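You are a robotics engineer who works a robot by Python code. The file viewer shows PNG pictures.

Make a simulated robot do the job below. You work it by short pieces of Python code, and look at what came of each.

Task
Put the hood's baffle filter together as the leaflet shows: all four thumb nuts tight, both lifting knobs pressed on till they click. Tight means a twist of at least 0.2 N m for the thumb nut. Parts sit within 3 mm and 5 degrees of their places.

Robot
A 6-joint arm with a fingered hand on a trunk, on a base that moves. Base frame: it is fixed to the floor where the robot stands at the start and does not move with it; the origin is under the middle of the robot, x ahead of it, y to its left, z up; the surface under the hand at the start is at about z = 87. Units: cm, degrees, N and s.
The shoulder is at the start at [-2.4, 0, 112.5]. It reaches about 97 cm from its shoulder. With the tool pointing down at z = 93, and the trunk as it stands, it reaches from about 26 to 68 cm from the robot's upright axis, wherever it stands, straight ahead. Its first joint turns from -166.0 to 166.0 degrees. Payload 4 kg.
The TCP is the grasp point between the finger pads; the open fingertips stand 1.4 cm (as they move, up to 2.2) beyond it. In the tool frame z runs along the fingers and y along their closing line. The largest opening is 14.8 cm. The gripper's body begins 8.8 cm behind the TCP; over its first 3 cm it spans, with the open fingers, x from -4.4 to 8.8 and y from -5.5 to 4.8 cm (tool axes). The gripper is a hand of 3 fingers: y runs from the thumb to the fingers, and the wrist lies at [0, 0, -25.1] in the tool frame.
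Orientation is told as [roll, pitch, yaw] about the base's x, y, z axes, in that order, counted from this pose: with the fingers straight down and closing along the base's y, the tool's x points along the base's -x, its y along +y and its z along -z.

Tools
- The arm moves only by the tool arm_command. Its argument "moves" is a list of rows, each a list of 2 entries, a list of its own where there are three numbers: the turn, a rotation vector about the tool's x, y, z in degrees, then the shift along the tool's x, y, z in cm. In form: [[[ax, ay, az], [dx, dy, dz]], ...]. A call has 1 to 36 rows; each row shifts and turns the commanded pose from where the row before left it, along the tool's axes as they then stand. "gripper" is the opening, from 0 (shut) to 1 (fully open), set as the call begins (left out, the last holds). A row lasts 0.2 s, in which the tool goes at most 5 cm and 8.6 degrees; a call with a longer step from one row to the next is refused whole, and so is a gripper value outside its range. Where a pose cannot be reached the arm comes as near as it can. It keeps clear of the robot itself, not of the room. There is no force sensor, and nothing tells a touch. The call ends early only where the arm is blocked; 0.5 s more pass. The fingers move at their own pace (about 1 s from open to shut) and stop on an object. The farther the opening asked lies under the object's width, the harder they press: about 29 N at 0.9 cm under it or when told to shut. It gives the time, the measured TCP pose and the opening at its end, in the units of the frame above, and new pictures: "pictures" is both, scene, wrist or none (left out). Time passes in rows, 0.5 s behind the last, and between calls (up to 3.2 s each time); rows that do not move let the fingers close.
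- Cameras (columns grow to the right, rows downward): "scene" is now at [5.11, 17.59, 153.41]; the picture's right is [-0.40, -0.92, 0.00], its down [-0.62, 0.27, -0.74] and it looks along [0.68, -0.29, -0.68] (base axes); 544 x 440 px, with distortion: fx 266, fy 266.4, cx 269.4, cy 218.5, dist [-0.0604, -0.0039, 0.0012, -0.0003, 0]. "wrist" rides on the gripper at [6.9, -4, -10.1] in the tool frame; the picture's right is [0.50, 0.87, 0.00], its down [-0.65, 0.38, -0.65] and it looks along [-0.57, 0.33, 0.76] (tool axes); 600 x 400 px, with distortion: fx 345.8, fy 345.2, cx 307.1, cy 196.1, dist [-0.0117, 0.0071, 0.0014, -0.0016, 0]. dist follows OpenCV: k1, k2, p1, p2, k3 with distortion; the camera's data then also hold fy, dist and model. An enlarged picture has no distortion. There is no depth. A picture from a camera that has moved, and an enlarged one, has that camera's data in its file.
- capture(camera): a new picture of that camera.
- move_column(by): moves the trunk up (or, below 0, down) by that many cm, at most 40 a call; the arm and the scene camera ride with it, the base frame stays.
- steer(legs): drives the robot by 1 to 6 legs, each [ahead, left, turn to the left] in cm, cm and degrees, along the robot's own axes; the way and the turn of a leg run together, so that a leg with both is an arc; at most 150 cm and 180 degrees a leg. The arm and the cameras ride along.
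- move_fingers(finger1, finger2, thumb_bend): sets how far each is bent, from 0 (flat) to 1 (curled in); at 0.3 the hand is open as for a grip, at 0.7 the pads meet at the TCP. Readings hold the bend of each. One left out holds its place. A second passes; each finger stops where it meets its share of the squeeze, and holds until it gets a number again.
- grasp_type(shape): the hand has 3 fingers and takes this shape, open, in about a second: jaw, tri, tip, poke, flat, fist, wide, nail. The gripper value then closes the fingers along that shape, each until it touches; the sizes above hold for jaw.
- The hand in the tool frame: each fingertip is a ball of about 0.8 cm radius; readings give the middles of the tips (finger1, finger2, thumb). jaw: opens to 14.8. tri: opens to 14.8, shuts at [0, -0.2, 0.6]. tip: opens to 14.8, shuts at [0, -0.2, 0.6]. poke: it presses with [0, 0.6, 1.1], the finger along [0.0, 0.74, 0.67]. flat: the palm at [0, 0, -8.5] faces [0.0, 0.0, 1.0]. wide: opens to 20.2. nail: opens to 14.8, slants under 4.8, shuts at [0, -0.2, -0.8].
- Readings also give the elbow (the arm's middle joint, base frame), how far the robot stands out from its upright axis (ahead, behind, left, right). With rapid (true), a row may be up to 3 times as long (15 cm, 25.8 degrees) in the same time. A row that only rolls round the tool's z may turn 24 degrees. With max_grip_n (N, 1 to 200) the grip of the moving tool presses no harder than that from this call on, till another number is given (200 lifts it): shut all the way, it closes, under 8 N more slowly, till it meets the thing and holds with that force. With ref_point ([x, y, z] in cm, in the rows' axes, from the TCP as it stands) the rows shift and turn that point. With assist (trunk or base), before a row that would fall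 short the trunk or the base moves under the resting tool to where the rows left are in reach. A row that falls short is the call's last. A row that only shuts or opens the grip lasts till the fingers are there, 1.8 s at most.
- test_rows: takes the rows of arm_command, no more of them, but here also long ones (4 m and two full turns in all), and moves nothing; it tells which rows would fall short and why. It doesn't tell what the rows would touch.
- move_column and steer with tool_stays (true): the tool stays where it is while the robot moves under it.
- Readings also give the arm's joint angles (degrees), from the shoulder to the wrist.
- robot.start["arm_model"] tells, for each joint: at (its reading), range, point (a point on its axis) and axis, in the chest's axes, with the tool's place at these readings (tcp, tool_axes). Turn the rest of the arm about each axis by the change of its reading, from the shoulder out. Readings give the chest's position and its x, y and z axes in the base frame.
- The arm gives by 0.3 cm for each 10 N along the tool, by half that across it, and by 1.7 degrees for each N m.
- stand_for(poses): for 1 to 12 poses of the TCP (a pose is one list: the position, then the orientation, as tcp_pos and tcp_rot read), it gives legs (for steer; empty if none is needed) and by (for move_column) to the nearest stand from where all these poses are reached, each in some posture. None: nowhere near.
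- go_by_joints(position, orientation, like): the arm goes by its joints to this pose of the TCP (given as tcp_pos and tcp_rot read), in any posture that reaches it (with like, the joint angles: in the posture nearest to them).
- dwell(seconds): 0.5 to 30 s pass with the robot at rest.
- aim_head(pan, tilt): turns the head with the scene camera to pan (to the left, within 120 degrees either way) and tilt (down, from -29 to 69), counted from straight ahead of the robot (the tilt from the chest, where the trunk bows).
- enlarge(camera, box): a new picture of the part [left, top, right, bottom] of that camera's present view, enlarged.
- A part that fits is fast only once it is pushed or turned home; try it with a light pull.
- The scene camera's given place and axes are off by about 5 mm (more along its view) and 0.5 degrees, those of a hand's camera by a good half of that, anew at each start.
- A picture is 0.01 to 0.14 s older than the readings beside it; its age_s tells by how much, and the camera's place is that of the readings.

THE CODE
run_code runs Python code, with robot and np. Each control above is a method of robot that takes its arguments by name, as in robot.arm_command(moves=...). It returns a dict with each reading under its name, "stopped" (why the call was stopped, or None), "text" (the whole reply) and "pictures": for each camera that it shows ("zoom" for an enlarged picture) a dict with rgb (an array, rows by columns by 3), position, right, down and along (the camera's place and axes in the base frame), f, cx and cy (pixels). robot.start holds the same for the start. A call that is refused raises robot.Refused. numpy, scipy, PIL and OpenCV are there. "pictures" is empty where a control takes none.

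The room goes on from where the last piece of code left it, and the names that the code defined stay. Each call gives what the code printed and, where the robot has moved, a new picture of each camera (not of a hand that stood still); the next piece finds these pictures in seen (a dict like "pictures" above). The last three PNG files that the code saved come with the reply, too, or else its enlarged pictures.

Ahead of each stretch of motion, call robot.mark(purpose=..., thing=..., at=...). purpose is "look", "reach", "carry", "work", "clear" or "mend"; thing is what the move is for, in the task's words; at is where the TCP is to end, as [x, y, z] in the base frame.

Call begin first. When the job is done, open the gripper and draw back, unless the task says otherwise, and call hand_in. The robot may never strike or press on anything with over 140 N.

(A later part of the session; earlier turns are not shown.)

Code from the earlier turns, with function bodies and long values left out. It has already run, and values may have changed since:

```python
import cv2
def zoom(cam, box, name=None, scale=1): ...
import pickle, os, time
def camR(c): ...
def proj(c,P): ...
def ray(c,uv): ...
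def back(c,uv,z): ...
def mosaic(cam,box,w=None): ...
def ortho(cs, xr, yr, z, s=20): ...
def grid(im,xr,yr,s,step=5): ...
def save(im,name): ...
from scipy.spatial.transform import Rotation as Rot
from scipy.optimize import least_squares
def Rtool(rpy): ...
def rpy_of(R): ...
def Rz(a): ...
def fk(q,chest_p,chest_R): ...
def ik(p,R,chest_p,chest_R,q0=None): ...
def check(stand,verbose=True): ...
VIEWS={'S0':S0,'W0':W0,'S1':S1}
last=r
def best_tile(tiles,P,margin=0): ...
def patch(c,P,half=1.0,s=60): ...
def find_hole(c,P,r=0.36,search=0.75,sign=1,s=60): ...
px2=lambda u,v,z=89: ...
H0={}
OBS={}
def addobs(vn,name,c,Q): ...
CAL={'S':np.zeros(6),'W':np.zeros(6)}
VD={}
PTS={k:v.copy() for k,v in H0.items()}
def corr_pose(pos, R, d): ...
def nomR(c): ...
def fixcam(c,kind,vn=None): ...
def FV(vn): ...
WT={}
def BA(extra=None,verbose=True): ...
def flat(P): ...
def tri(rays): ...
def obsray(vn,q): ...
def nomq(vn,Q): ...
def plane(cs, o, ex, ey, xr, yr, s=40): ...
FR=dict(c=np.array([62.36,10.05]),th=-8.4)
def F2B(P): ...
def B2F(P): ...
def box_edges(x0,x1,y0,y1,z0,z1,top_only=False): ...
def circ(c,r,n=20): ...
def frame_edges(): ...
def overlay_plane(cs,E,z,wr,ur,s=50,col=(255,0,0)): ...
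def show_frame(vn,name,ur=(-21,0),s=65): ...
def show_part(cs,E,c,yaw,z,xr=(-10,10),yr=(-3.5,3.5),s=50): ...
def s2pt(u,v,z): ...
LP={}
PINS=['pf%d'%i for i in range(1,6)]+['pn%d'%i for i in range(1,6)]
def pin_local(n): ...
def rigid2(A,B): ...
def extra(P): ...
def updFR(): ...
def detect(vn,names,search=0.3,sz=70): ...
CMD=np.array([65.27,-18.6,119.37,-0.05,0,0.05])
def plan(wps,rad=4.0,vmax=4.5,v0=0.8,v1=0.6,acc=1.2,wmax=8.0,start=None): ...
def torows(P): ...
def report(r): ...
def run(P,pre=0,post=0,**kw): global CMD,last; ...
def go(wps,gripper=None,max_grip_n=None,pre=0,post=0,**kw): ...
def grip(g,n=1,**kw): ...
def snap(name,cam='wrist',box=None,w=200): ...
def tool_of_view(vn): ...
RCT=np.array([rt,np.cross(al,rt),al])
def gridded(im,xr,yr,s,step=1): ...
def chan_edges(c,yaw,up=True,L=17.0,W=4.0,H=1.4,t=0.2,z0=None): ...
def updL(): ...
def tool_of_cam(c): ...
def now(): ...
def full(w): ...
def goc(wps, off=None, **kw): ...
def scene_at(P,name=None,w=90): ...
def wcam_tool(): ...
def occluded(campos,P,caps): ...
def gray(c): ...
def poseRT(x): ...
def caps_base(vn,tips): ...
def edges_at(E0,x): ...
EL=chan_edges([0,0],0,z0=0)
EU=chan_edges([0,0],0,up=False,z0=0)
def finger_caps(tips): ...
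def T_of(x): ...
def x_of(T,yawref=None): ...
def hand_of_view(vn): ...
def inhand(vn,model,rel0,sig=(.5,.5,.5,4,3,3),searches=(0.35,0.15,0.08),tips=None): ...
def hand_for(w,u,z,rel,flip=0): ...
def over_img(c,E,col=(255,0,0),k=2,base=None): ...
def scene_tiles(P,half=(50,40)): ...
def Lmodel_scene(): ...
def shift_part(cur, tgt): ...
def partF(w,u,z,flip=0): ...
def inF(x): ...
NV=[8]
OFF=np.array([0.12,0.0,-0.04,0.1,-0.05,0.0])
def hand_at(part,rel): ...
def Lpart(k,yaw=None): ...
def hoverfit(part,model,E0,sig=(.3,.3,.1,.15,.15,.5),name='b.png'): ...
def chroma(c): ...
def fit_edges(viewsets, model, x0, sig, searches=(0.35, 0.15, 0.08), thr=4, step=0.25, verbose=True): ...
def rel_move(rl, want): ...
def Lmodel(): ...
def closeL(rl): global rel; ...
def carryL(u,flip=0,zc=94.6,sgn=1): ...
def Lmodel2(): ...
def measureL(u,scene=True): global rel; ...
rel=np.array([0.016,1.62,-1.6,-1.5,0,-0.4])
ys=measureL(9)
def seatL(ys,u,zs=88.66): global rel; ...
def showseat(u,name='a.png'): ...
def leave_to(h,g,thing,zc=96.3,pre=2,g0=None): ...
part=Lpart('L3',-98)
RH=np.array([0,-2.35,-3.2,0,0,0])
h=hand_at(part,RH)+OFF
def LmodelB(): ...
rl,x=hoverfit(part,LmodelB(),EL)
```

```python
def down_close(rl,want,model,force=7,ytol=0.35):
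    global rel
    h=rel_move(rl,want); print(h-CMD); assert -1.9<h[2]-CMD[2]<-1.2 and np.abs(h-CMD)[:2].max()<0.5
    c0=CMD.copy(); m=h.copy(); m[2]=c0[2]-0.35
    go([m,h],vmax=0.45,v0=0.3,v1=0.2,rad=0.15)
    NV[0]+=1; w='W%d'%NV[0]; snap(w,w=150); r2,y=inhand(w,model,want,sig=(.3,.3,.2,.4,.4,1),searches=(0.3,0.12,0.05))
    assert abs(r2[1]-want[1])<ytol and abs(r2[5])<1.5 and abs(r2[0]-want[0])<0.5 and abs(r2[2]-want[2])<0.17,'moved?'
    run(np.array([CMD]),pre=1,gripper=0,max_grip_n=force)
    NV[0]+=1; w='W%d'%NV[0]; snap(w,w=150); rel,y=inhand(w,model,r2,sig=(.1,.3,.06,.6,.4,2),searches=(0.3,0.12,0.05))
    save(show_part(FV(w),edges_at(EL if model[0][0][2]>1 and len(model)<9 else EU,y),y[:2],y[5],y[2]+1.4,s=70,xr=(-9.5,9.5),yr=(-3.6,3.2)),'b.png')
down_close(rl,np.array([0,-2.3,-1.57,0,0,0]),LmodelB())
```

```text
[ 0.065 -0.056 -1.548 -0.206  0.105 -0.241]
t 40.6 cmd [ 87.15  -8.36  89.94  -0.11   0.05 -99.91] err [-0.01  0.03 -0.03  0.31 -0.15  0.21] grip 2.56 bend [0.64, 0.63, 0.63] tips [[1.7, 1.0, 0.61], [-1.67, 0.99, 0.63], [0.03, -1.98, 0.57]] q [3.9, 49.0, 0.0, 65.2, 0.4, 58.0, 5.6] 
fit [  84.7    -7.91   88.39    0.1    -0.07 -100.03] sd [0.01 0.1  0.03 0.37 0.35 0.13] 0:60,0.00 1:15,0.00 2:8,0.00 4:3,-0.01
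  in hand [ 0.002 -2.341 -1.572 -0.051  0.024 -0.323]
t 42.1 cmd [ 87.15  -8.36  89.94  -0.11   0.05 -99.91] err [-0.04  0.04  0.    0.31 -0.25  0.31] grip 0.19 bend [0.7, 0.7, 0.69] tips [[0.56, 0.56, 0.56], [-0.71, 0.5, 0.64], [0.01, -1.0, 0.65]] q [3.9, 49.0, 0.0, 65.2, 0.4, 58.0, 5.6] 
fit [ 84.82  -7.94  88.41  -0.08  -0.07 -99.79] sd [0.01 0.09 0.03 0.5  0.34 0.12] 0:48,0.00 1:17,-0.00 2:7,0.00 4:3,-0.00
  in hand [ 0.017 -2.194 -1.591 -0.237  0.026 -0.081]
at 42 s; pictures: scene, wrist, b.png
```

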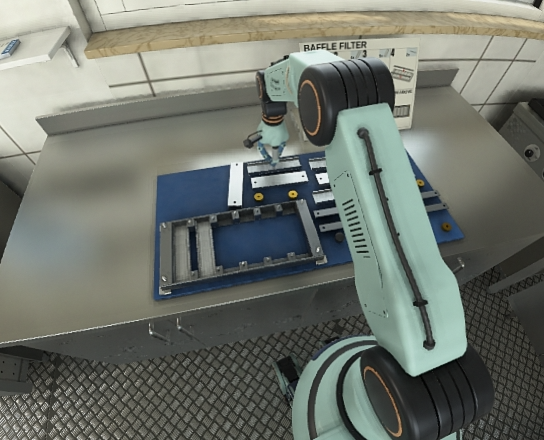

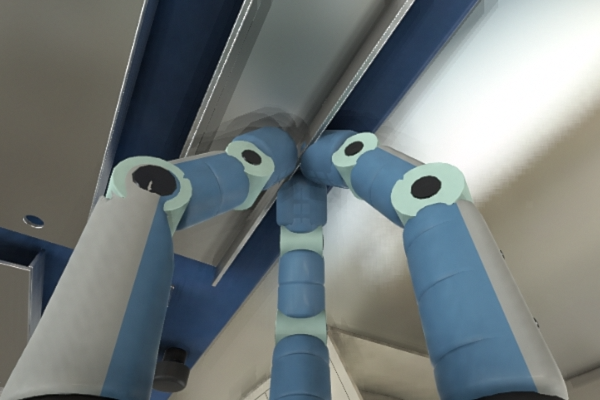

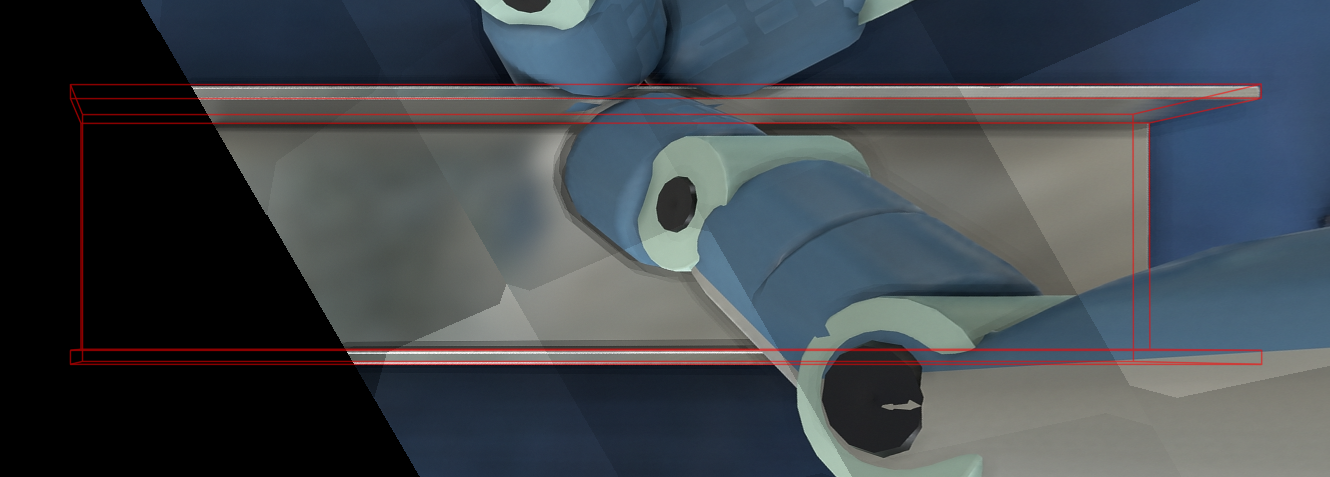

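```python
def measureL(u,model,sig=(.05,.2,.05,1.5,.3,1),scene=True):
    global rel
    NV[0]+=1; w='W%d'%NV[0]; s='S%d'%NV[0]
    snap(w,w=150); rel,y=inhand(w,model,rel,sig=sig,searches=(0.18,0.08,0.05))
    save(show_part(FV(w),edges_at(EL,y),y[:2],y[5],y[2]+1.4,s=70,xr=(-9.5,9.5),yr=(-3.6,3.2)),'b.png')
    y2=x_of(T_of(np.r_[last['tcp_pos'],last['tcp_rot']])@T_of(rel),y[5]); ym=(y+y2)/2
    print('wrist',inF(y).round(2),'tcp',inF(y2).round(2))
    if not scene: return ym
    VIEWS[s]=scene_tiles(F2B([-4,u,91]),(44,30)); detect(s,PINS); dd=[]
    for n in PINS:
        if (s,n) in OBS:
            p,d=obsray(s,OBS[(s,n)]); dd.append(p+d*(PTS[n][2]-p[2])/d[2]-PTS[n])
    dd=np.median(dd,0) if dd else np.zeros(3)
    k=180*round((ym[5]-FR['th'])/180); y0=x_of(T_of(ym)@T_of([0,0,0,0,0,-k]),FR['th'])
    ys=fit_edges([(FV(s),None)],Lmodel_scene(),y0,[.5,.5,.01,.03,.03,.12],searches=(0.2,0.1,0.08),thr=2)
    save(overlay_plane(FV(s),np.vstack([frame_edges(),edges_at(EL,ys)]),91.2,(-10,-2),(u-6,u+6),90),'a.png')
    ys[:3]-=dd; print('scene',inF(ys).round(2),'pin shift',dd.round(2)); return ys
rel=carryL(3,flip=-180,sgn=-0.7)
ys=measureL(3,LmodelB())
```

```text
t 46.2 cmd [  62.49   11.05   93.34   -0.5    -0.08 -188.46] err [-0.08  0.1  -0.07  0.1  -0.22 -0.14] grip 0.16 bend [0.71, 0.71, 0.69] tips [[0.66, 0.37, 0.5], [-0.5, 0.35, 0.53], [-0.01, -0.79, 0.61]] q [-21.0, 19.0, 0.0, 119.1, -3.9, 34.9, 122.6] 
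fit [  62.53   13.29   91.78    0.05   -0.09 -188.71] sd [0.05 0.03 0.03 1.24 0.28 0.13] 0:27,-0.00 1:18,-0.00
  in hand [ 0.007 -2.12  -1.549  0.538  0.104 -0.207]
wrist [-0.15  3.03 91.78  0.05 -0.09 -0.16] tcp [ 0.03  3.02 91.74  0.14 -0.2  -0.26]
fit [62.41 13.46 91.75 -0.1   0.14 -8.71] sd [0.01 0.01 0.01 0.03 0.03 0.1 ] 0:23,-0.02 1:23,0.01 2:23,-0.02 3:23,0.01 4:13,0.00 5:3,-0.02 6:3,0.03
scene [-0.29  3.17 91.75 -0.1   0.14 -0.16] pin shift [-0.01 -0.    0.  ]
at 46 s; pictures: scene, wrist, b.png, a.png
```

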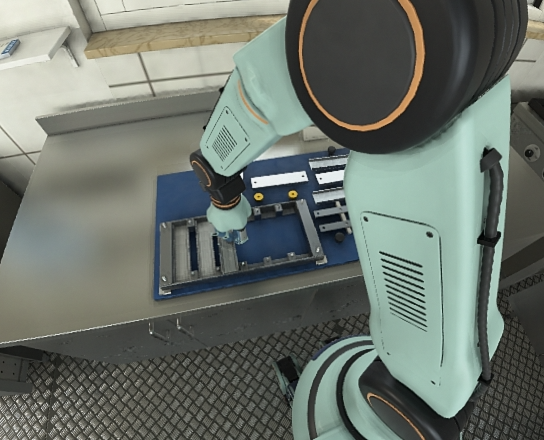

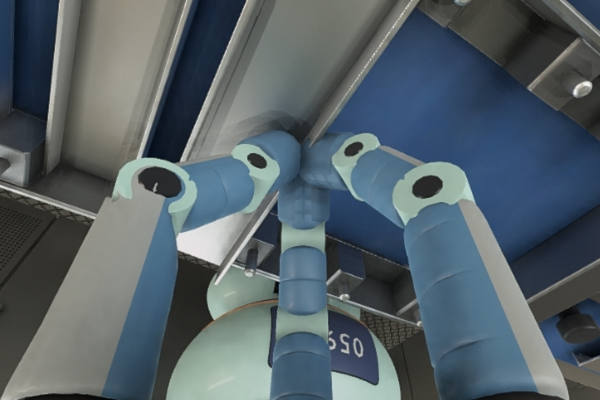

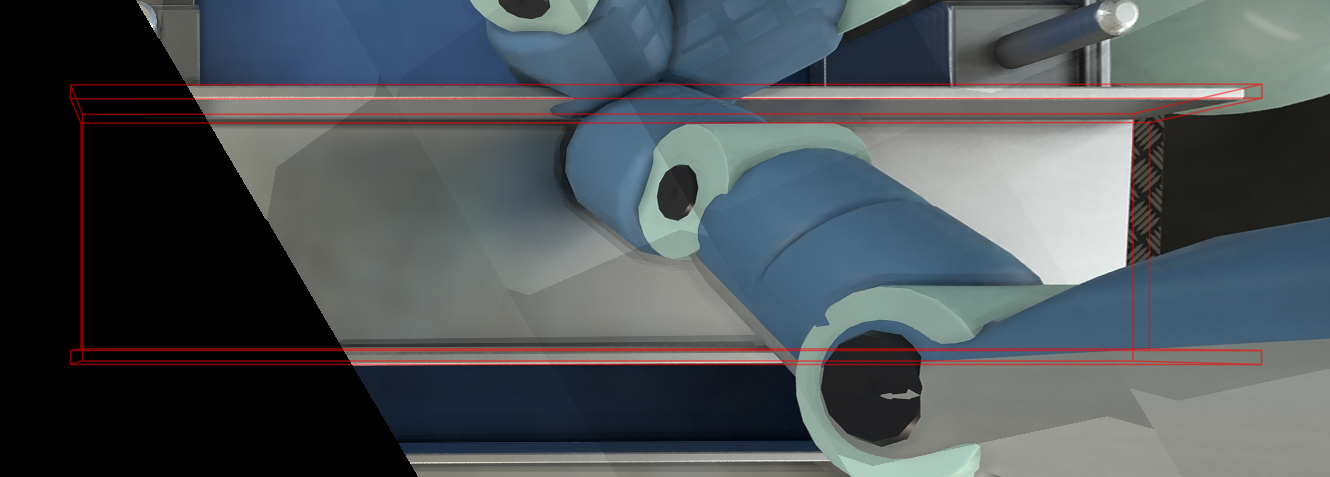

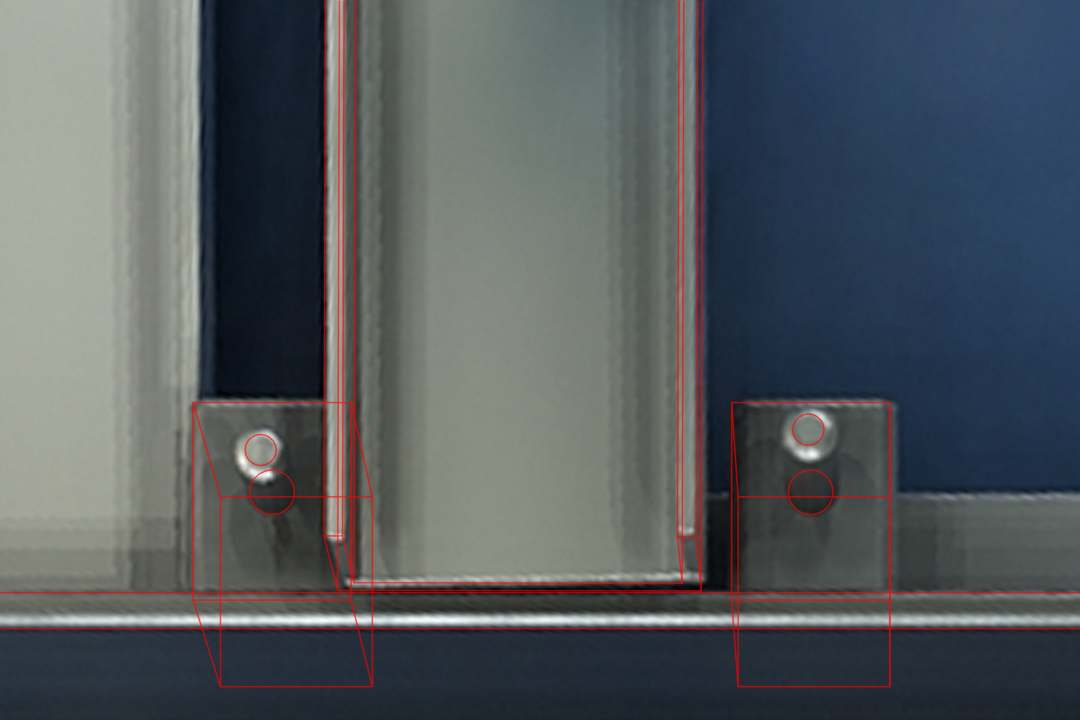

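```python
def LmodelB2():
    return [((-8.4,1.985,1.4),(3,1.985,1.4),(0,-1,0),2),((-8.4,-2.015,1.37),(8.4,-2.015,1.37),(0,1,0),2),((4,1.97,1.4),(8.4,1.97,1.4),(0,-1,0),1),((4,1.81,1.38),(8.4,1.81,1.38),(0,1,0),1),
            ((8.48,-1.0,.2),(8.48,1.7,.2),(-1,0,0),1),((8.47,1.85,1.4),(8.47,1.95,1.4),(-1,0,0),1),((8.5,1.8,.3),(8.5,1.8,1.2),(-1,0,0),0)]
w='W%d'%NV[0]
r2,y=inhand(w,LmodelB2(),rel,sig=(.05,.2,.15,4,1.5,1),searches=(0.3,0.2,0.1,0.05))
rel=r2
ys=measureL(3,LmodelB2(),sig=(.05,.2,.15,4,1.5,1))
```

```text
fit [  62.54   13.23   91.68    2.47    0.89 -188.48] sd [0.05 0.02 0.03 0.88 0.23 0.08] 0:23,-0.00 1:18,-0.00 2:17,-0.01 3:17,-0.00 4:7,-0.00 5:3,0.00 6:3,-0.01
  in hand [-0.008 -2.061 -1.642  2.964  1.081  0.031]
fit [  62.53   13.23   91.68    2.67    0.89 -188.48] sd [0.05 0.02 0.03 0.86 0.23 0.08] 0:23,-0.00 1:18,-0.00 2:17,-0.01 3:17,-0.00 4:7,-0.00 5:3,0.00 6:3,-0.01
  in hand [-0.007 -2.057 -1.646  3.162  1.082  0.031]
wrist [-0.14  2.96 91.68  2.67  0.89  0.07] tcp [ 0.05  2.96 91.64  2.76  0.78 -0.03]
fit [62.51 13.4  91.66 -2.72 -0.84 -8.57] sd [0.01 0.01 0.01 0.03 0.03 0.08] 0:23,-0.00 1:23,-0.00 2:23,-0.00 3:23,-0.00 4:13,0.00 5:3,-0.01 6:3,-0.02
scene [-0.18  3.14 91.66 -2.72 -0.84 -0.02] pin shift [-0.01 -0.    0.  ]
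at 46 s; pictures: b.png, a.png
```

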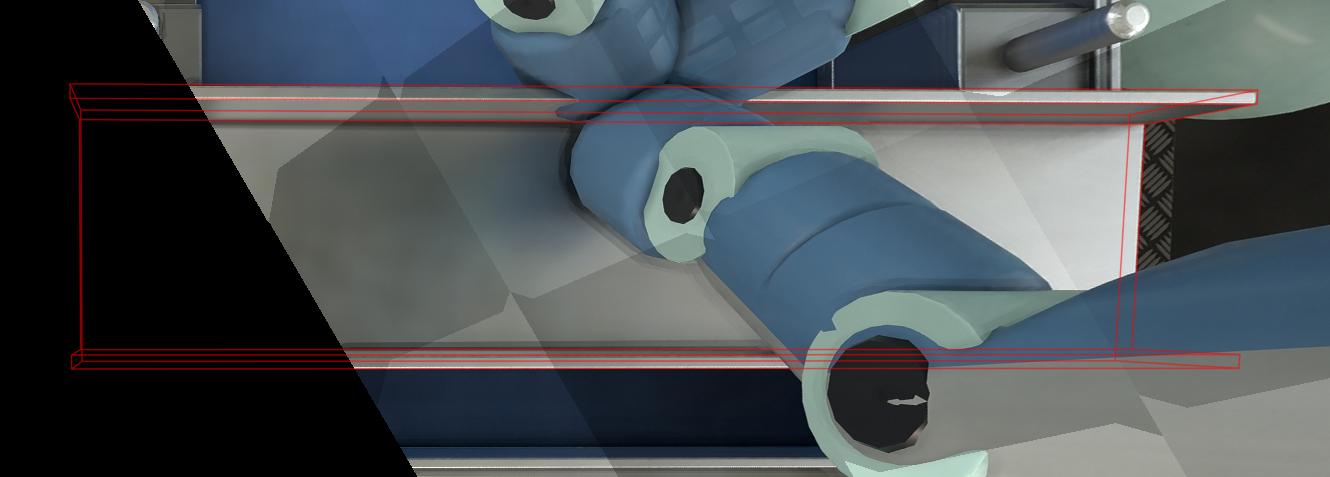

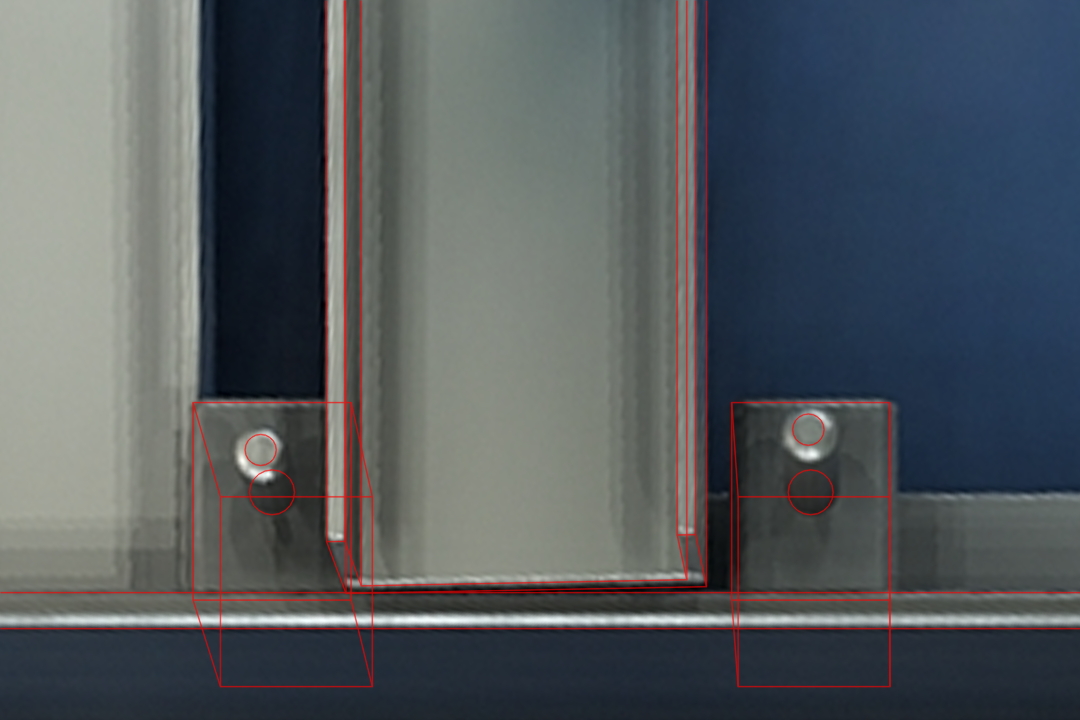

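```python
def seatL(ys,u,model,zs=88.66):
    global rel
    f=inF(ys); d=np.r_[Rz(FR['th'])@[-f[0]*0.7,(u-f[1])*0.8,0],0,0,-f[5]*0.6]; c0=CMD.copy(); r0=rel.copy()
    assert abs(f[0])<0.22 and abs(f[1]-u)<0.22 and abs(f[5])<0.5
    go([c0+d+[0,0,-0.15,0,0,0],c0+d+[0,0,90.5-f[2],0,0,0]],vmax=0.35,v0=0.25,v1=0.25,rad=0.1)
    NV[0]+=1; w='W%d'%NV[0]; snap(w,w=150); rel,y=inhand(w,model,rel,sig=(.05,.1,.15,1.5,1,1),searches=(0.15,0.08,0.05)); print(inF(y).round(2))
    assert abs(rel[2]-r0[2])<0.12 and abs(rel[4]-r0[4])<1.3 and abs(rel[3]-r0[3])<2.5 and y[2]<90.75,'caught?'
    go([c0+d+[0,0,zs-f[2],0,0,0]],vmax=0.5,v0=0.3,v1=0.15)
    showseat(u)
def alignL(ys,u,model):
    h=shift_part(ys,partF(0,u,91.45)); print(h-CMD); assert np.abs(h-CMD)[:2].max()<0.5
    go([h],vmax=0.3,v0=0.3,v1=0.2)
    return measureL(u,model,sig=(.05,.1,.05,1.5,.5,1))
ys=alignL(ys,3,LmodelB2())
seatL(ys,3,LmodelB2())
```

```text
[ 0.174 -0.243 -0.326 -2.718 -0.83   0.067]
t 47.2 cmd [  62.66   10.81   93.01   -3.22   -0.91 -188.4 ] err [-0.18  0.01 -0.05 -0.18  0.11 -0.1 ] grip 0.16 bend [0.71, 0.71, 0.69] tips [[0.66, 0.37, 0.5], [-0.5, 0.35, 0.53], [-0.01, -0.79, 0.61]] q [-18.8, 19.0, 0.0, 119.8, 1.5, 33.2, 115.9] 
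fit [  62.64   13.16   91.48   -0.01   -0.02 -188.64] sd [0.05 0.02 0.02 1.01 0.22 0.07] 0:23,-0.00 1:18,-0.00 2:17,-0.01 3:17,-0.00 4:7,0.00 6:3,-0.03
  in hand [ 0.024 -2.06  -1.627  3.377  0.615 -0.145]
wrist [-0.02  2.91 91.48 -0.01 -0.02 -0.1 ] tcp [ 0.12  2.73 91.46 -0.02 -0.19 -0.14]
fit [62.7  13.16 91.47  0.02  0.11 -8.59] sd [0.01 0.01 0.01 0.03 0.03 0.09] 0:23,-0.00 1:23,-0.01 2:23,0.01 3:23,-0.00 4:13,0.00 5:3,-0.00 6:3,-0.00
scene [ 0.02  2.92 91.47  0.02  0.11 -0.04] pin shift [ 0.01 -0.    0.  ]
t 48.0 cmd [  62.66   10.87   92.04   -3.22   -0.91 -188.37] err [-0.14 -0.04 -0.04 -0.18  0.11 -0.13] grip 0.14 bend [0.71, 0.71, 0.69] tips [[0.48, 0.45, 0.5], [-0.5, 0.35, 0.53], [-0.01, -0.79, 0.61]] q [-18.8, 20.1, 0.0, 120.1, 1.5, 31.8, 116.0] 
fit [  62.63   13.1    90.53    0.16    0.89 -189.98] sd [0.05 0.03 0.04 1.37 0.6  0.17] 0:26,0.00 1:15,0.01 2:14,-0.00 3:14,-0.00 6:1,0.00
  in hand [ 0.029 -2.087 -1.558  3.451  1.582 -1.236]
[-0.03  2.85 90.53  0.16  0.89 -1.43]
t 49.3 cmd [  62.66   10.87   90.2    -3.22   -0.91 -188.37] err [-0.12  0.06  0.06 -0.08  0.01 -0.03] grip 0.21 bend [0.71, 0.71, 0.69] tips [[0.48, 0.45, 0.5], [-0.5, 0.35, 0.53], [0.0, -0.83, 0.53]] q [-18.6, 22.4, 0.0, 120.2, 1.9, 29.4, 115.2]
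at 49 s; pictures: scene, wrist, b.png, a.png
```

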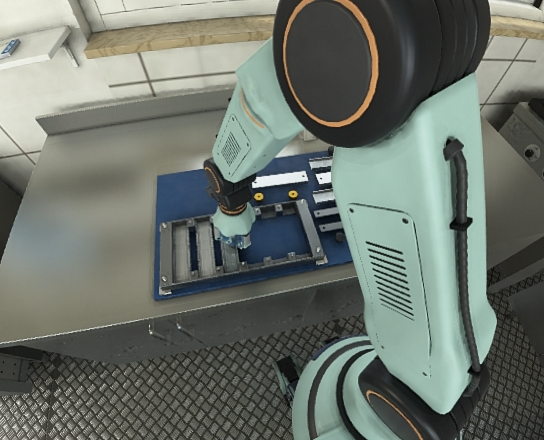

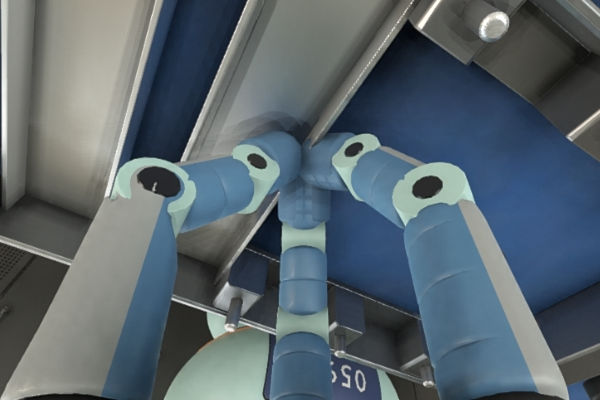

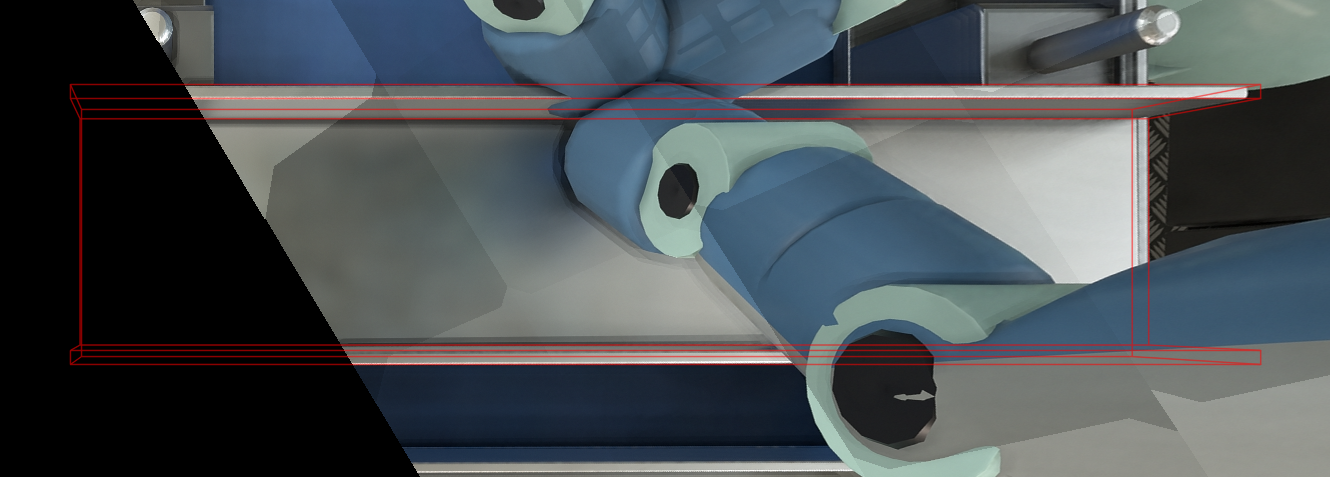

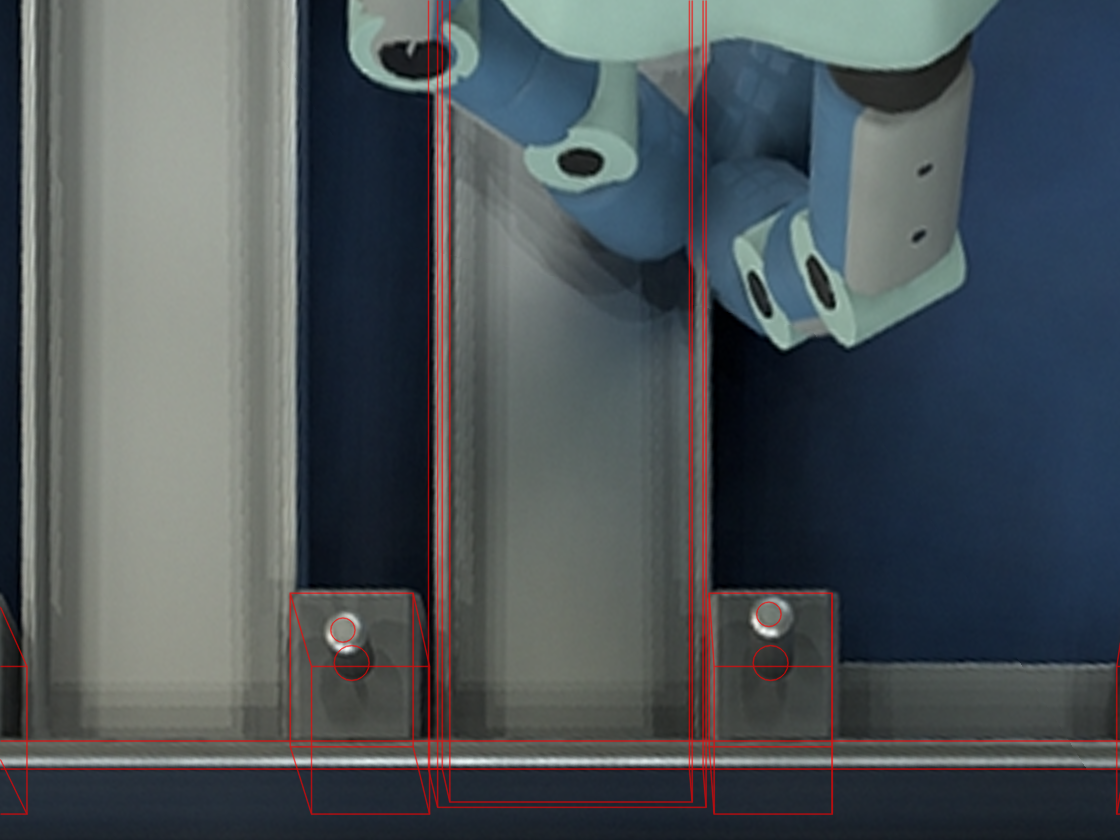

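```python
KF=tri([obsray('S2',nomq('S2',px2(1002,146))),obsray('W2',nomq('W2',px2(999,155))),obsray('W0',nomq('W0',px2(1003,135)))])
KN=tri([obsray('S2',nomq('S2',px2(797,617))),obsray('S0',nomq('S0',px2(795,607))),obsray('W0',nomq('W0',px2(792,611)))])
print(KF,KN)
UP={}
for i in range(1,6):
    a,b=PTS['U%da'%i],PTS['U%db'%i]; d=b-a; UP[i]=[(a+b)/2,np.degrees(np.arctan2(d[1],d[0]))]; print(i,UP[i])
for k in('L4','L5','L6'):
    T=np.linalg.inv(T_of(Lpart(k))); print(k,LP[k],'U3',x_of(T@T_of(np.r_[UP[3][0],0,0,UP[3][1]])).round(2),'KF',(T@np.r_[KF,1])[:3].round(2),'strip',(T@np.r_[PTS['sf2'],1])[:3].round(2))
ims=[]
for vn,K in(('S2',KF),('W0',KF),('W2',KF),('S0',KN),('S2',KN),('W0',KN)):
    T=FV(vn); d=K-T[0]['position']; d[2]=0; d/=np.linalg.norm(d); ex=np.cross(d,[0,0,1])
    im=patch(best_tile(T,K),K,2.2,50)[:220,:220]; cv2.circle(im,(110,110),50,(255,0,0),1); ims.append(np.clip(im.astype(float)*1.6,0,255).astype(np.uint8))
save(np.hstack(ims),'a.png')
vn='W%d'%(NV[0]-7)
for vn in ['W%d'%i for i in range(18,24)]:
    if vn in VIEWS: print(vn,VIEWS[vn][0]['position'])
```

```text
[ 84.412 -27.989  90.634] [ 54.16  -14.588  90.619]
1 [array([81.855,  5.569, 89.726]), np.float64(161.43692452970055)]
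2 [array([78.532, -7.234, 89.726]), np.float64(-100.29141555680864)]
3 [array([ 73.459, -26.513,  89.726]), np.float64(-97.89754804226015)]
4 [array([ 49.618, -29.732,  89.728]), np.float64(-97.74287833685621)]
5 [array([ 74.086, -47.267,  89.725]), np.float64(171.67127946443713)]
L4 [array([ 79.717, -27.348,  89.724]), np.float64(-100.27042614534429)] U3 [ 0.29 -6.31  1.4   0.    0.    2.37] KF [-0.21  4.73  2.31] strip [  1.18 -18.59   1.51]
L5 [array([ 67.441, -22.824,  89.724]), np.float64(-98.0402469110667)] U3 [2.81 6.47 1.4  0.   0.   0.14] KF [ 2.74 17.53  2.31] strip [ 3.22 -5.83  1.51]
L6 [array([ 70.871, -38.739,  89.724]), np.float64(-8.253746234447082)] U3 [  0.81  12.47   1.4    0.     0.   -89.64] KF [11.86 12.58  2.31] strip [-11.5   12.02   1.51]
W18 [ 55.92  14.52 103.23]
W19 [ 55.9   14.22 102.88]
W20 [ 55.76  14.36 101.94]
W21 [ 84.17  -0.83 101.58]
W22 [ 84.21  -0.78 100.05]
W23 [ 84.18  -0.77 100.08]
at 49 s; pictures: a.png
```

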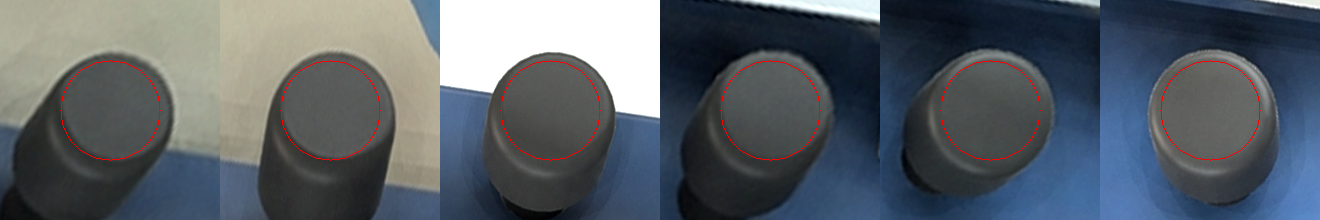

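```python
part=Lpart('L4',-280); RH=np.array([0,-2.14,-3.2,0,0,0]); h=hand_at(part,RH)+OFF; print(h)
t=robot.test_rows(moves=torows(np.array([CMD,CMD+[0,0,6,0,0,0],h+[0,0,5,0,0,0],h,h-[0,0,1.7,0,0,0]]))); print(t['text'])
assert 'every row' in t['text']
leave_to(h,0.125,'fourth lower baffle')
rl,x=hoverfit(part,LmodelB(),EL)
showseat(3)
```

```text
[  77.731  -26.966   91.484    0.1     -0.05  -280.27 ]
every row is in reach
fingertips at the last pose, as now bent (base frame): [[77.2, -27.4, 89.2], [77.4, -26.4, 89.2], [78.5, -27.1, 89.2]]
t 50.6 cmd [  62.66   10.87   90.2    -3.22   -0.91 -188.37] err [-0.11  0.08  0.08 -0.08  0.01 -0.03] grip 1.87 bend [0.65, 0.65, 0.65] tips [[1.36, 0.89, 0.56], [-1.53, 0.93, 0.61], [-0.09, -1.78, 0.61]] q [-18.6, 22.5, 0.0, 120.2, 1.9, 29.5, 115.3] 
t 54.5 cmd [  77.73  -26.97   91.48    0.1    -0.05 -280.27] err [-0.06  0.07 -0.02 -0.2  -0.05 -0.03] grip 1.86 bend [0.65, 0.65, 0.65] tips [[1.36, 0.89, 0.56], [-1.47, 0.78, 0.61], [-0.09, -1.78, 0.61]] q [23.0, 40.7, 0.0, 80.5, 3.8, 51.7, 165.2] 
fit [  79.51  -27.5    88.36   -0.      0.01 -280.41] sd [0.01 0.04 0.03 0.15 0.15 0.07] 0:58,0.00 1:18,0.00 2:10,0.00 4:3,-0.00
  part-expected [-0.21 -0.15  0.03 -0.    0.01 -0.14] rel [-0.33 -2.17 -3.13  0.06 -0.07 -0.16]
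at 54 s; pictures: scene, wrist, b.png, a.png
```

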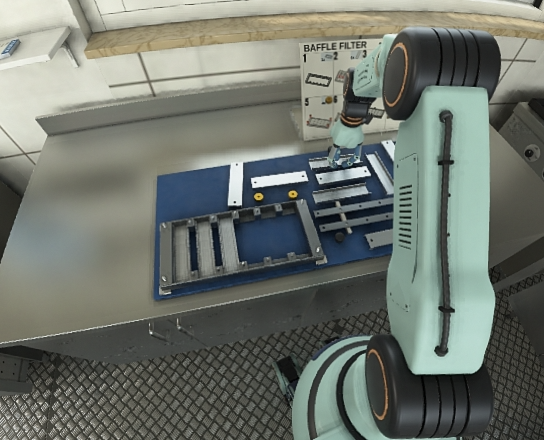

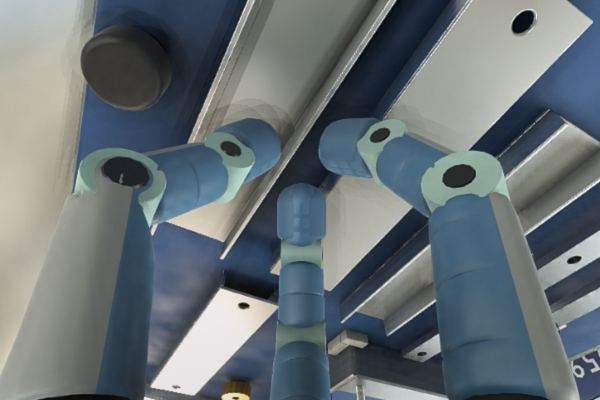

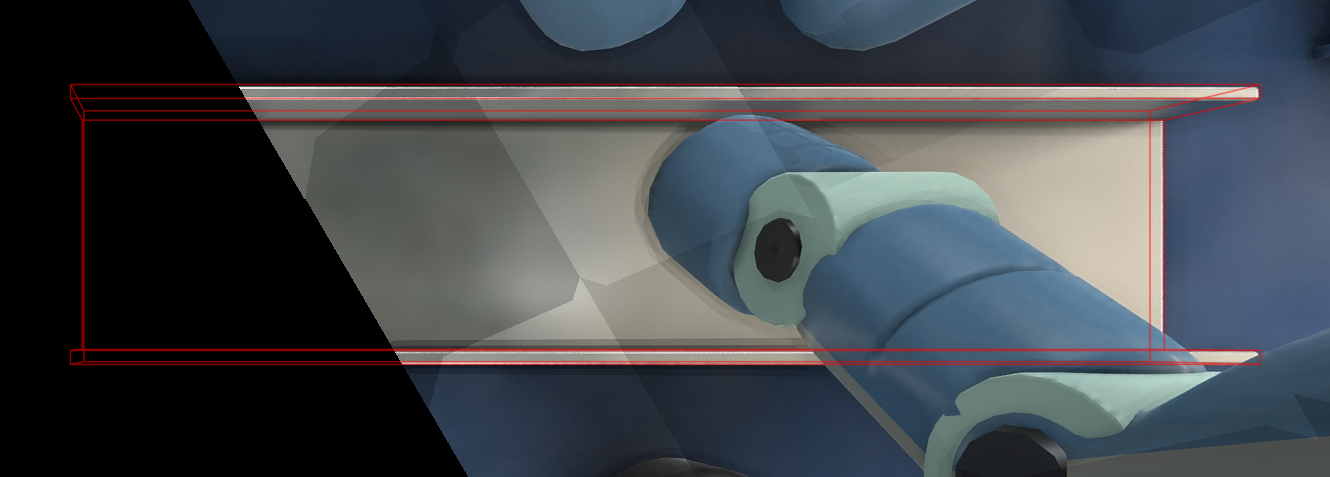

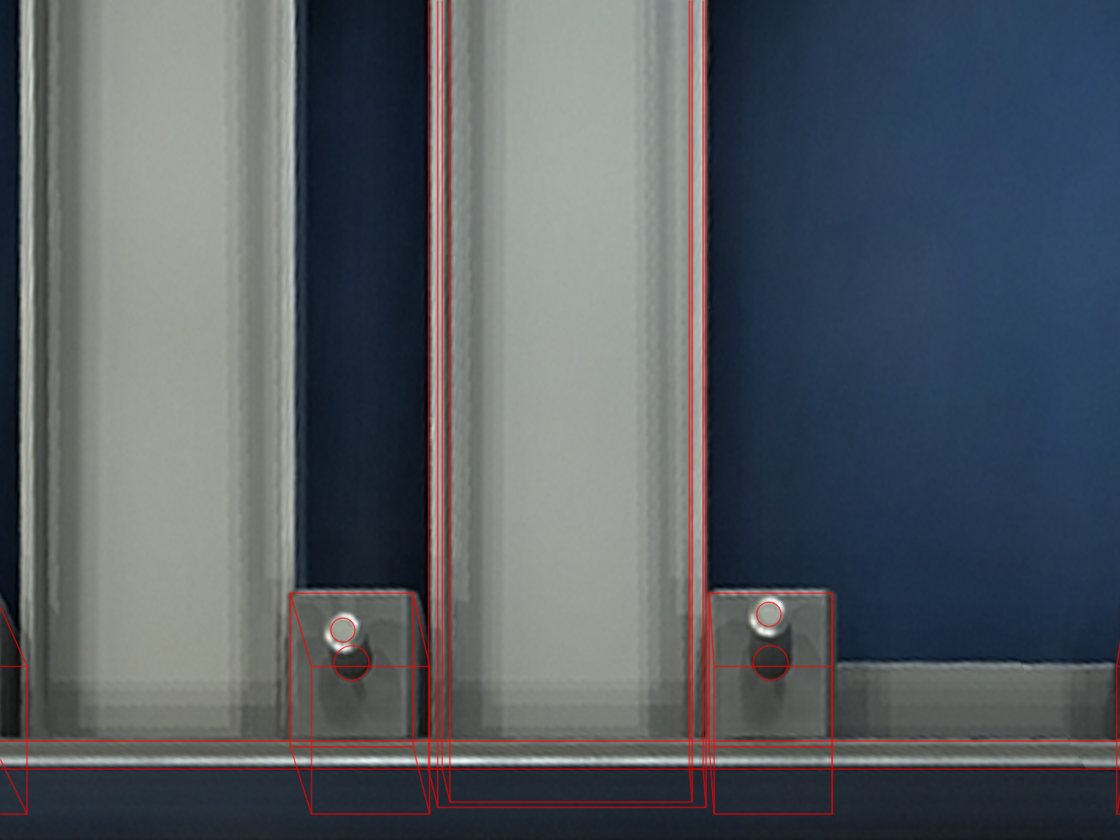

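```python
def BA(extra=None,verbose=True):
    vns=sorted({v for v,_ in OBS}); cnt={}
    for v,n in OBS: cnt[n]=cnt.get(n,0)+1
    names=sorted(n for n in cnt if cnt[n]>=2); obs=[(v,n) for v,n in OBS if n in names]
    vi={v:i for i,v in enumerate(vns)}; ni={n:i for i,n in enumerate(names)}
    ov=np.array([vi[v] for v,n in obs]); on=np.array([ni[n] for v,n in obs]); oq=np.array([OBS[o] for o in obs])
    ow=np.array([WT.get((v,n),0.03 if n[0]=='U' else 0.015) for v,n in obs])
    P0=np.array([VIEWS[v][0]['position'] for v in vns]); RR=np.array([nomR(VIEWS[v][0]) for v in vns]); kind=np.array([0 if v[0]=='S' else 1 for v in vns])
    x0=np.r_[CAL['S'],CAL['W'],np.concatenate([VD.get(v,np.zeros(6)) for v in vns]),np.concatenate([PTS[n] for n in names])]
    nv=len(vns); vs=np.array([[.04]*3+[.04]*3,[.08]*3+[.08]*3])[kind]
    def res(x):
        cal=x[:12].reshape(2,6); vd=x[12:12+6*nv].reshape(nv,6); P=x[12+6*nv:].reshape(-1,3)
        d=cal[kind]+vd; pos=P0+np.einsum('vji,vj->vi',RR,d[:,:3]); R=np.einsum('vji,vjk->vik',Rot.from_rotvec(d[:,3:],degrees=True).as_matrix(),RR)
        q=np.einsum('oij,oj->oi',R[ov],P[on]-pos[ov])
        e=(q[:,:2]-oq*q[:,2:])/ow[:,None]; e=np.sign(e)*np.sqrt(2*(np.sqrt(1+e*e)-1))
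        pri=np.r_[cal[0]/[.4,.4,.7,.4,.4,.4],cal[1]/[.25,.25,.35,.25,.25,.25],(vd/vs).ravel()]
        ex=extra({n:P[i] for n,i in ni.items()}) if extra else []
        return np.r_[e.ravel(),pri,ex]
    s=least_squares(res,x0,method='lm',max_nfev=30000); x=s.x
    CAL['S']=x[:6];CAL['W']=x[6:12]
    for v,i in vi.items(): VD[v]=x[12+6*i:18+6*i]
    for n,i in ni.items(): PTS[n]=x[12+6*nv+3*i:15+6*nv+3*i]
    cov=np.linalg.pinv(s.jac.T@s.jac); sd=np.sqrt(np.diag(cov))
    if verbose:
        print('rms',np.sqrt(np.mean(s.fun[:2*len(obs)]**2)).round(2),'n',len(obs))
        print('S',CAL['S'].round(2),sd[:6].round(2));print('W',CAL['W'].round(2),sd[6:12].round(2),'tool',(RCT.T@CAL['W'][:3]).round(2)); print('pt sd',np.median(sd[12+6*nv:].reshape(-1,3),0).round(3))
        e=np.abs(s.fun[:2*len(obs)]).reshape(-1,2).max(1); print('outliers',[(obs[i],e[i].round(1)) for i in np.where(e>2.2)[0]])
    return s
rows=[]
def steep(vn,n,lim=33):
    d=PTS[n]-VIEWS[vn][0]['position']; return np.degrees(np.arctan2(-d[2],np.hypot(*d[:2])))>lim
for vn in [v for v in VIEWS if v[0]=='W' and int(v[1:])>=7]:
    names=[n for n in PTS if n in H0 or n in PINS]; T=FV(vn); p,R=tool_of_view(vn)
    caps=caps_base(vn,[[1.2,.7,.5],[-1.2,.7,.5],[0,-1.4,.5]])
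    names=[n for n in names if n!='sf4' and best_tile(T,PTS[n],25) is not None and steep(vn,n) and not occluded(T[0]['position'],PTS[n][None],caps)[0]]
    if names:
        v=detect(vn,names,search=0.35,sz=90); cv2.putText(v,vn,(30,10),0,0.4,(255,255,0),1); rows.append(v)
im=np.hstack(rows); n=im.shape[1]//90; im=np.pad(im,((0,0),(0,(-n%14)*90),(0,0))); save(np.vstack(np.split(im,im.shape[1]//(14*90),1)),'a.png')
```

```text
at 54 s; pictures: a.png
```

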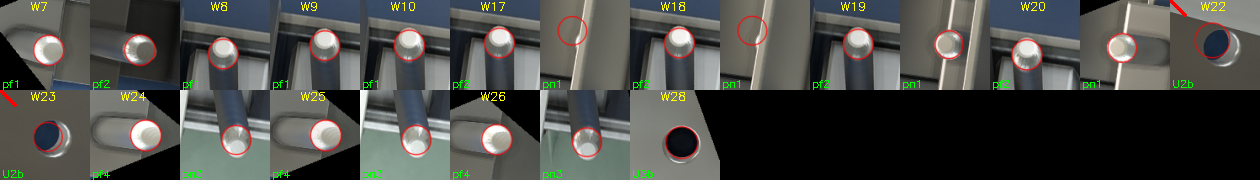

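```python
for k in(('W17','pn1'),('W18','pn1'),('W28','U3b')): OBS.pop(k,None)
for k in list(OBS):
    if k[0][0]=='S' and int(k[0][1:])>2: OBS.pop(k)
t0=time.time(); s=BA(extra); updFR(); updL(); print(time.time()-t0)
part=Lpart('L4',-280)
rl,x=hoverfit(part,LmodelB(),EL)
```

```text
rms 0.31 n 167
S [ 0.22 -0.09  0.53 -0.02  0.21  0.19] [0.1  0.12 0.15 0.07 0.07 0.07]
W [ 0.19  0.17 -0.17  0.21  0.27  0.01] [0.04 0.12 0.14 0.08 0.08 0.08] tool [ 0.08  0.18 -0.24]
pt sd [0.052 0.038 0.183]
outliers []
{'c': array([62.201, 10.196]), 'th': np.float64(-8.52884157067527)} res 0.006 z [92.044 92.045 92.544 92.041 92.044 92.042 92.042 92.554 92.042 92.038] Utop 89.748
2.2202565670013428
fit [  79.55  -27.51   88.38   -0.      0.01 -280.41] sd [0.01 0.04 0.03 0.15 0.15 0.07] 0:58,0.00 1:18,0.00 2:10,0.00 4:3,-0.00
  part-expected [-0.15 -0.1   0.03 -0.    0.01 -0.16] rel [-0.33 -2.21 -3.11  0.05 -0.08 -0.16]
at 54 s; pictures: b.png
```

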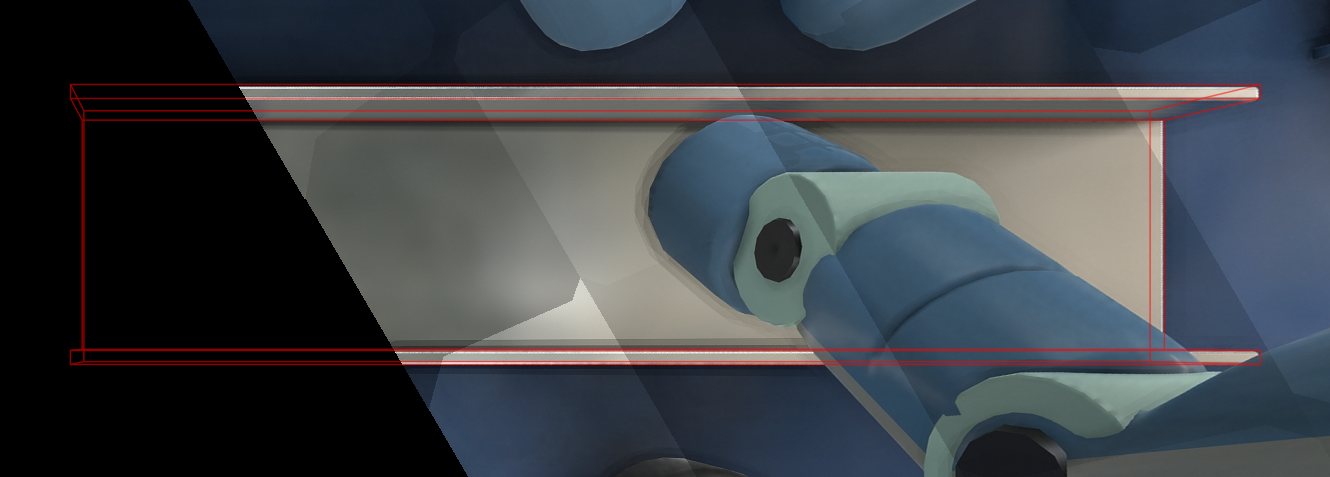

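```python
down_close(rl,np.array([0,-2.18,-1.58,0,0,0]),LmodelB())
```

```text
[-0.032 -0.327 -1.528  0.054 -0.077 -0.16 ]
t 55.5 cmd [  77.7   -27.29   89.96    0.15   -0.13 -280.43] err [-0.04 -0.04  0.01 -0.35  0.03  0.13] grip 1.86 bend [0.65, 0.65, 0.65] tips [[1.36, 0.89, 0.56], [-1.47, 0.78, 0.61], [-0.09, -1.78, 0.61]] q [23.2, 42.2, 0.0, 80.5, 3.9, 50.3, 164.8] 
fit [  79.71  -27.45   88.29   -0.27    0.05 -280.43] sd [0.01 0.09 0.03 0.35 0.35 0.13] 0:50,-0.00 1:16,0.00 2:9,0.00 4:3,0.00
  in hand [ 0.034 -2.136 -1.581  0.019 -0.037 -0.183]
t 57.0 cmd [  77.7   -27.29   89.96    0.15   -0.13 -280.43] err [-0.04 -0.04  0.01 -0.35  0.03  0.13] grip 0.06 bend [0.7, 0.7, 0.7] tips [[0.65, 0.53, 0.59], [-0.6, 0.56, 0.53], [-0.09, -0.88, 0.66]] q [23.2, 42.2, 0.0, 80.5, 3.9, 50.2, 164.8] 
fit [  79.7   -27.45   88.31   -0.14    0.02 -280.28] sd [0.01 0.08 0.03 0.49 0.33 0.12] 0:46,0.00 1:19,0.00 2:8,-0.00 4:3,0.00
  in hand [ 0.033 -2.13  -1.565  0.175 -0.065 -0.036]
at 57 s; pictures: scene, wrist, b.png
```

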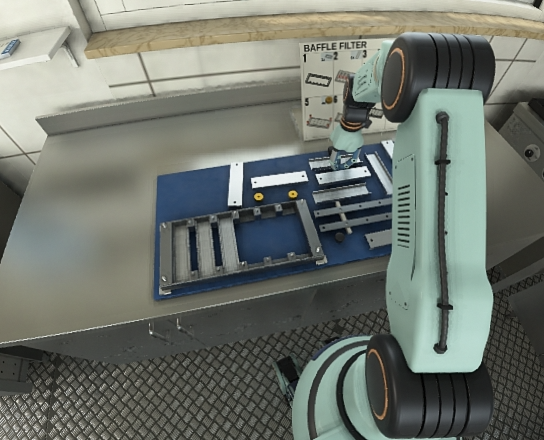

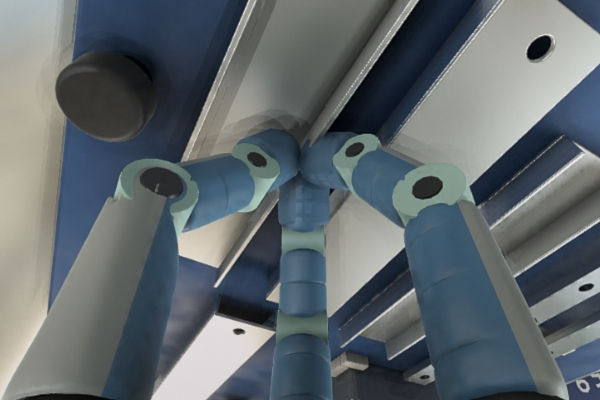

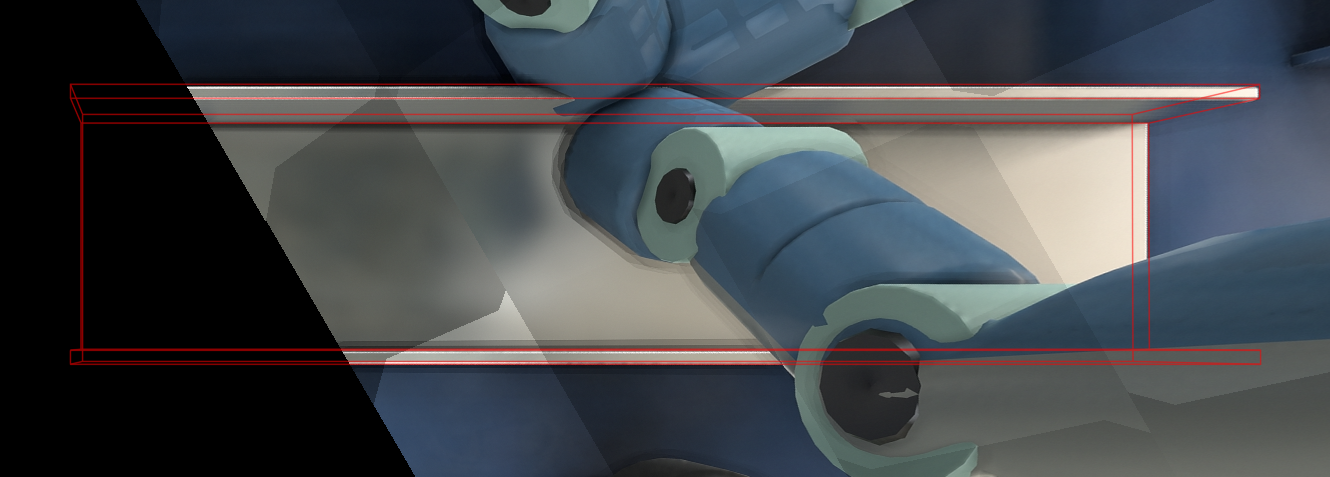

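```python
def carryL(u,flip,drel,zc=94.6):
    rr=rel+np.array(drel)
    h=hand_at(partF(0,u,91.85,flip),rr)+OFF
    robot.mark(purpose='carry',thing='lower baffle',at=list(h[:3]-[0,0,3.2]))
    up=CMD.copy(); up[2]=zc+1.5+0.8; hi=h.copy(); hi[2]=zc+1.5
    go([up,hi,h],rad=[2.5,1.8],pre=2,max_grip_n=18,v0=0.5,v1=0.4)
    return rr
rel=carryL(-3,-180,[0,0.08,-0.05,2.5,0.5,0])
w=None
ys=measureL(-3,LmodelB2(),sig=(.05,.2,.15,4,1.5,1))
```

```text
t 61.2 cmd [  61.61    5.12   93.33   -2.58   -0.48 -188.47] err [ 0.07 -0.05 -0.08  0.18 -0.22 -0.03] grip 0.12 bend [0.71, 0.71, 0.7] tips [[0.51, 0.42, 0.48], [-0.53, 0.41, 0.53], [0.04, -0.76, 0.59]] q [-11.7, 16.0, 0.0, 124.1, 1.8, 32.3, 108.7] 
fit [  61.76    7.29   91.71    0.59   -0.57 -188.47] sd [0.05 0.02 0.03 1.01 0.24 0.07] 0:25,-0.00 1:17,-0.00 2:17,-0.01 3:17,-0.00 4:6,0.00 5:3,0.00 6:3,-0.01
  in hand [ 0.039 -2.063 -1.621  3.018  0.017  0.064]
wrist [-0.01 -2.94 91.71  0.59 -0.57  0.06] tcp [ 0.19 -3.02 91.72  0.62 -0.68  0.09]
fit [61.71  7.28 91.71 -0.6   0.63 -8.44] sd [0.01 0.01 0.01 0.03 0.03 0.09] 0:23,-0.00 1:23,-0.01 2:23,-0.00 3:23,-0.01 4:13,0.00 5:3,-0.01 6:3,-0.01
scene [-0.06 -2.96 91.71 -0.6   0.63  0.09] pin shift [ 0.01 -0.    0.  ]
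at 61 s; pictures: scene, wrist, b.png, a.png
```

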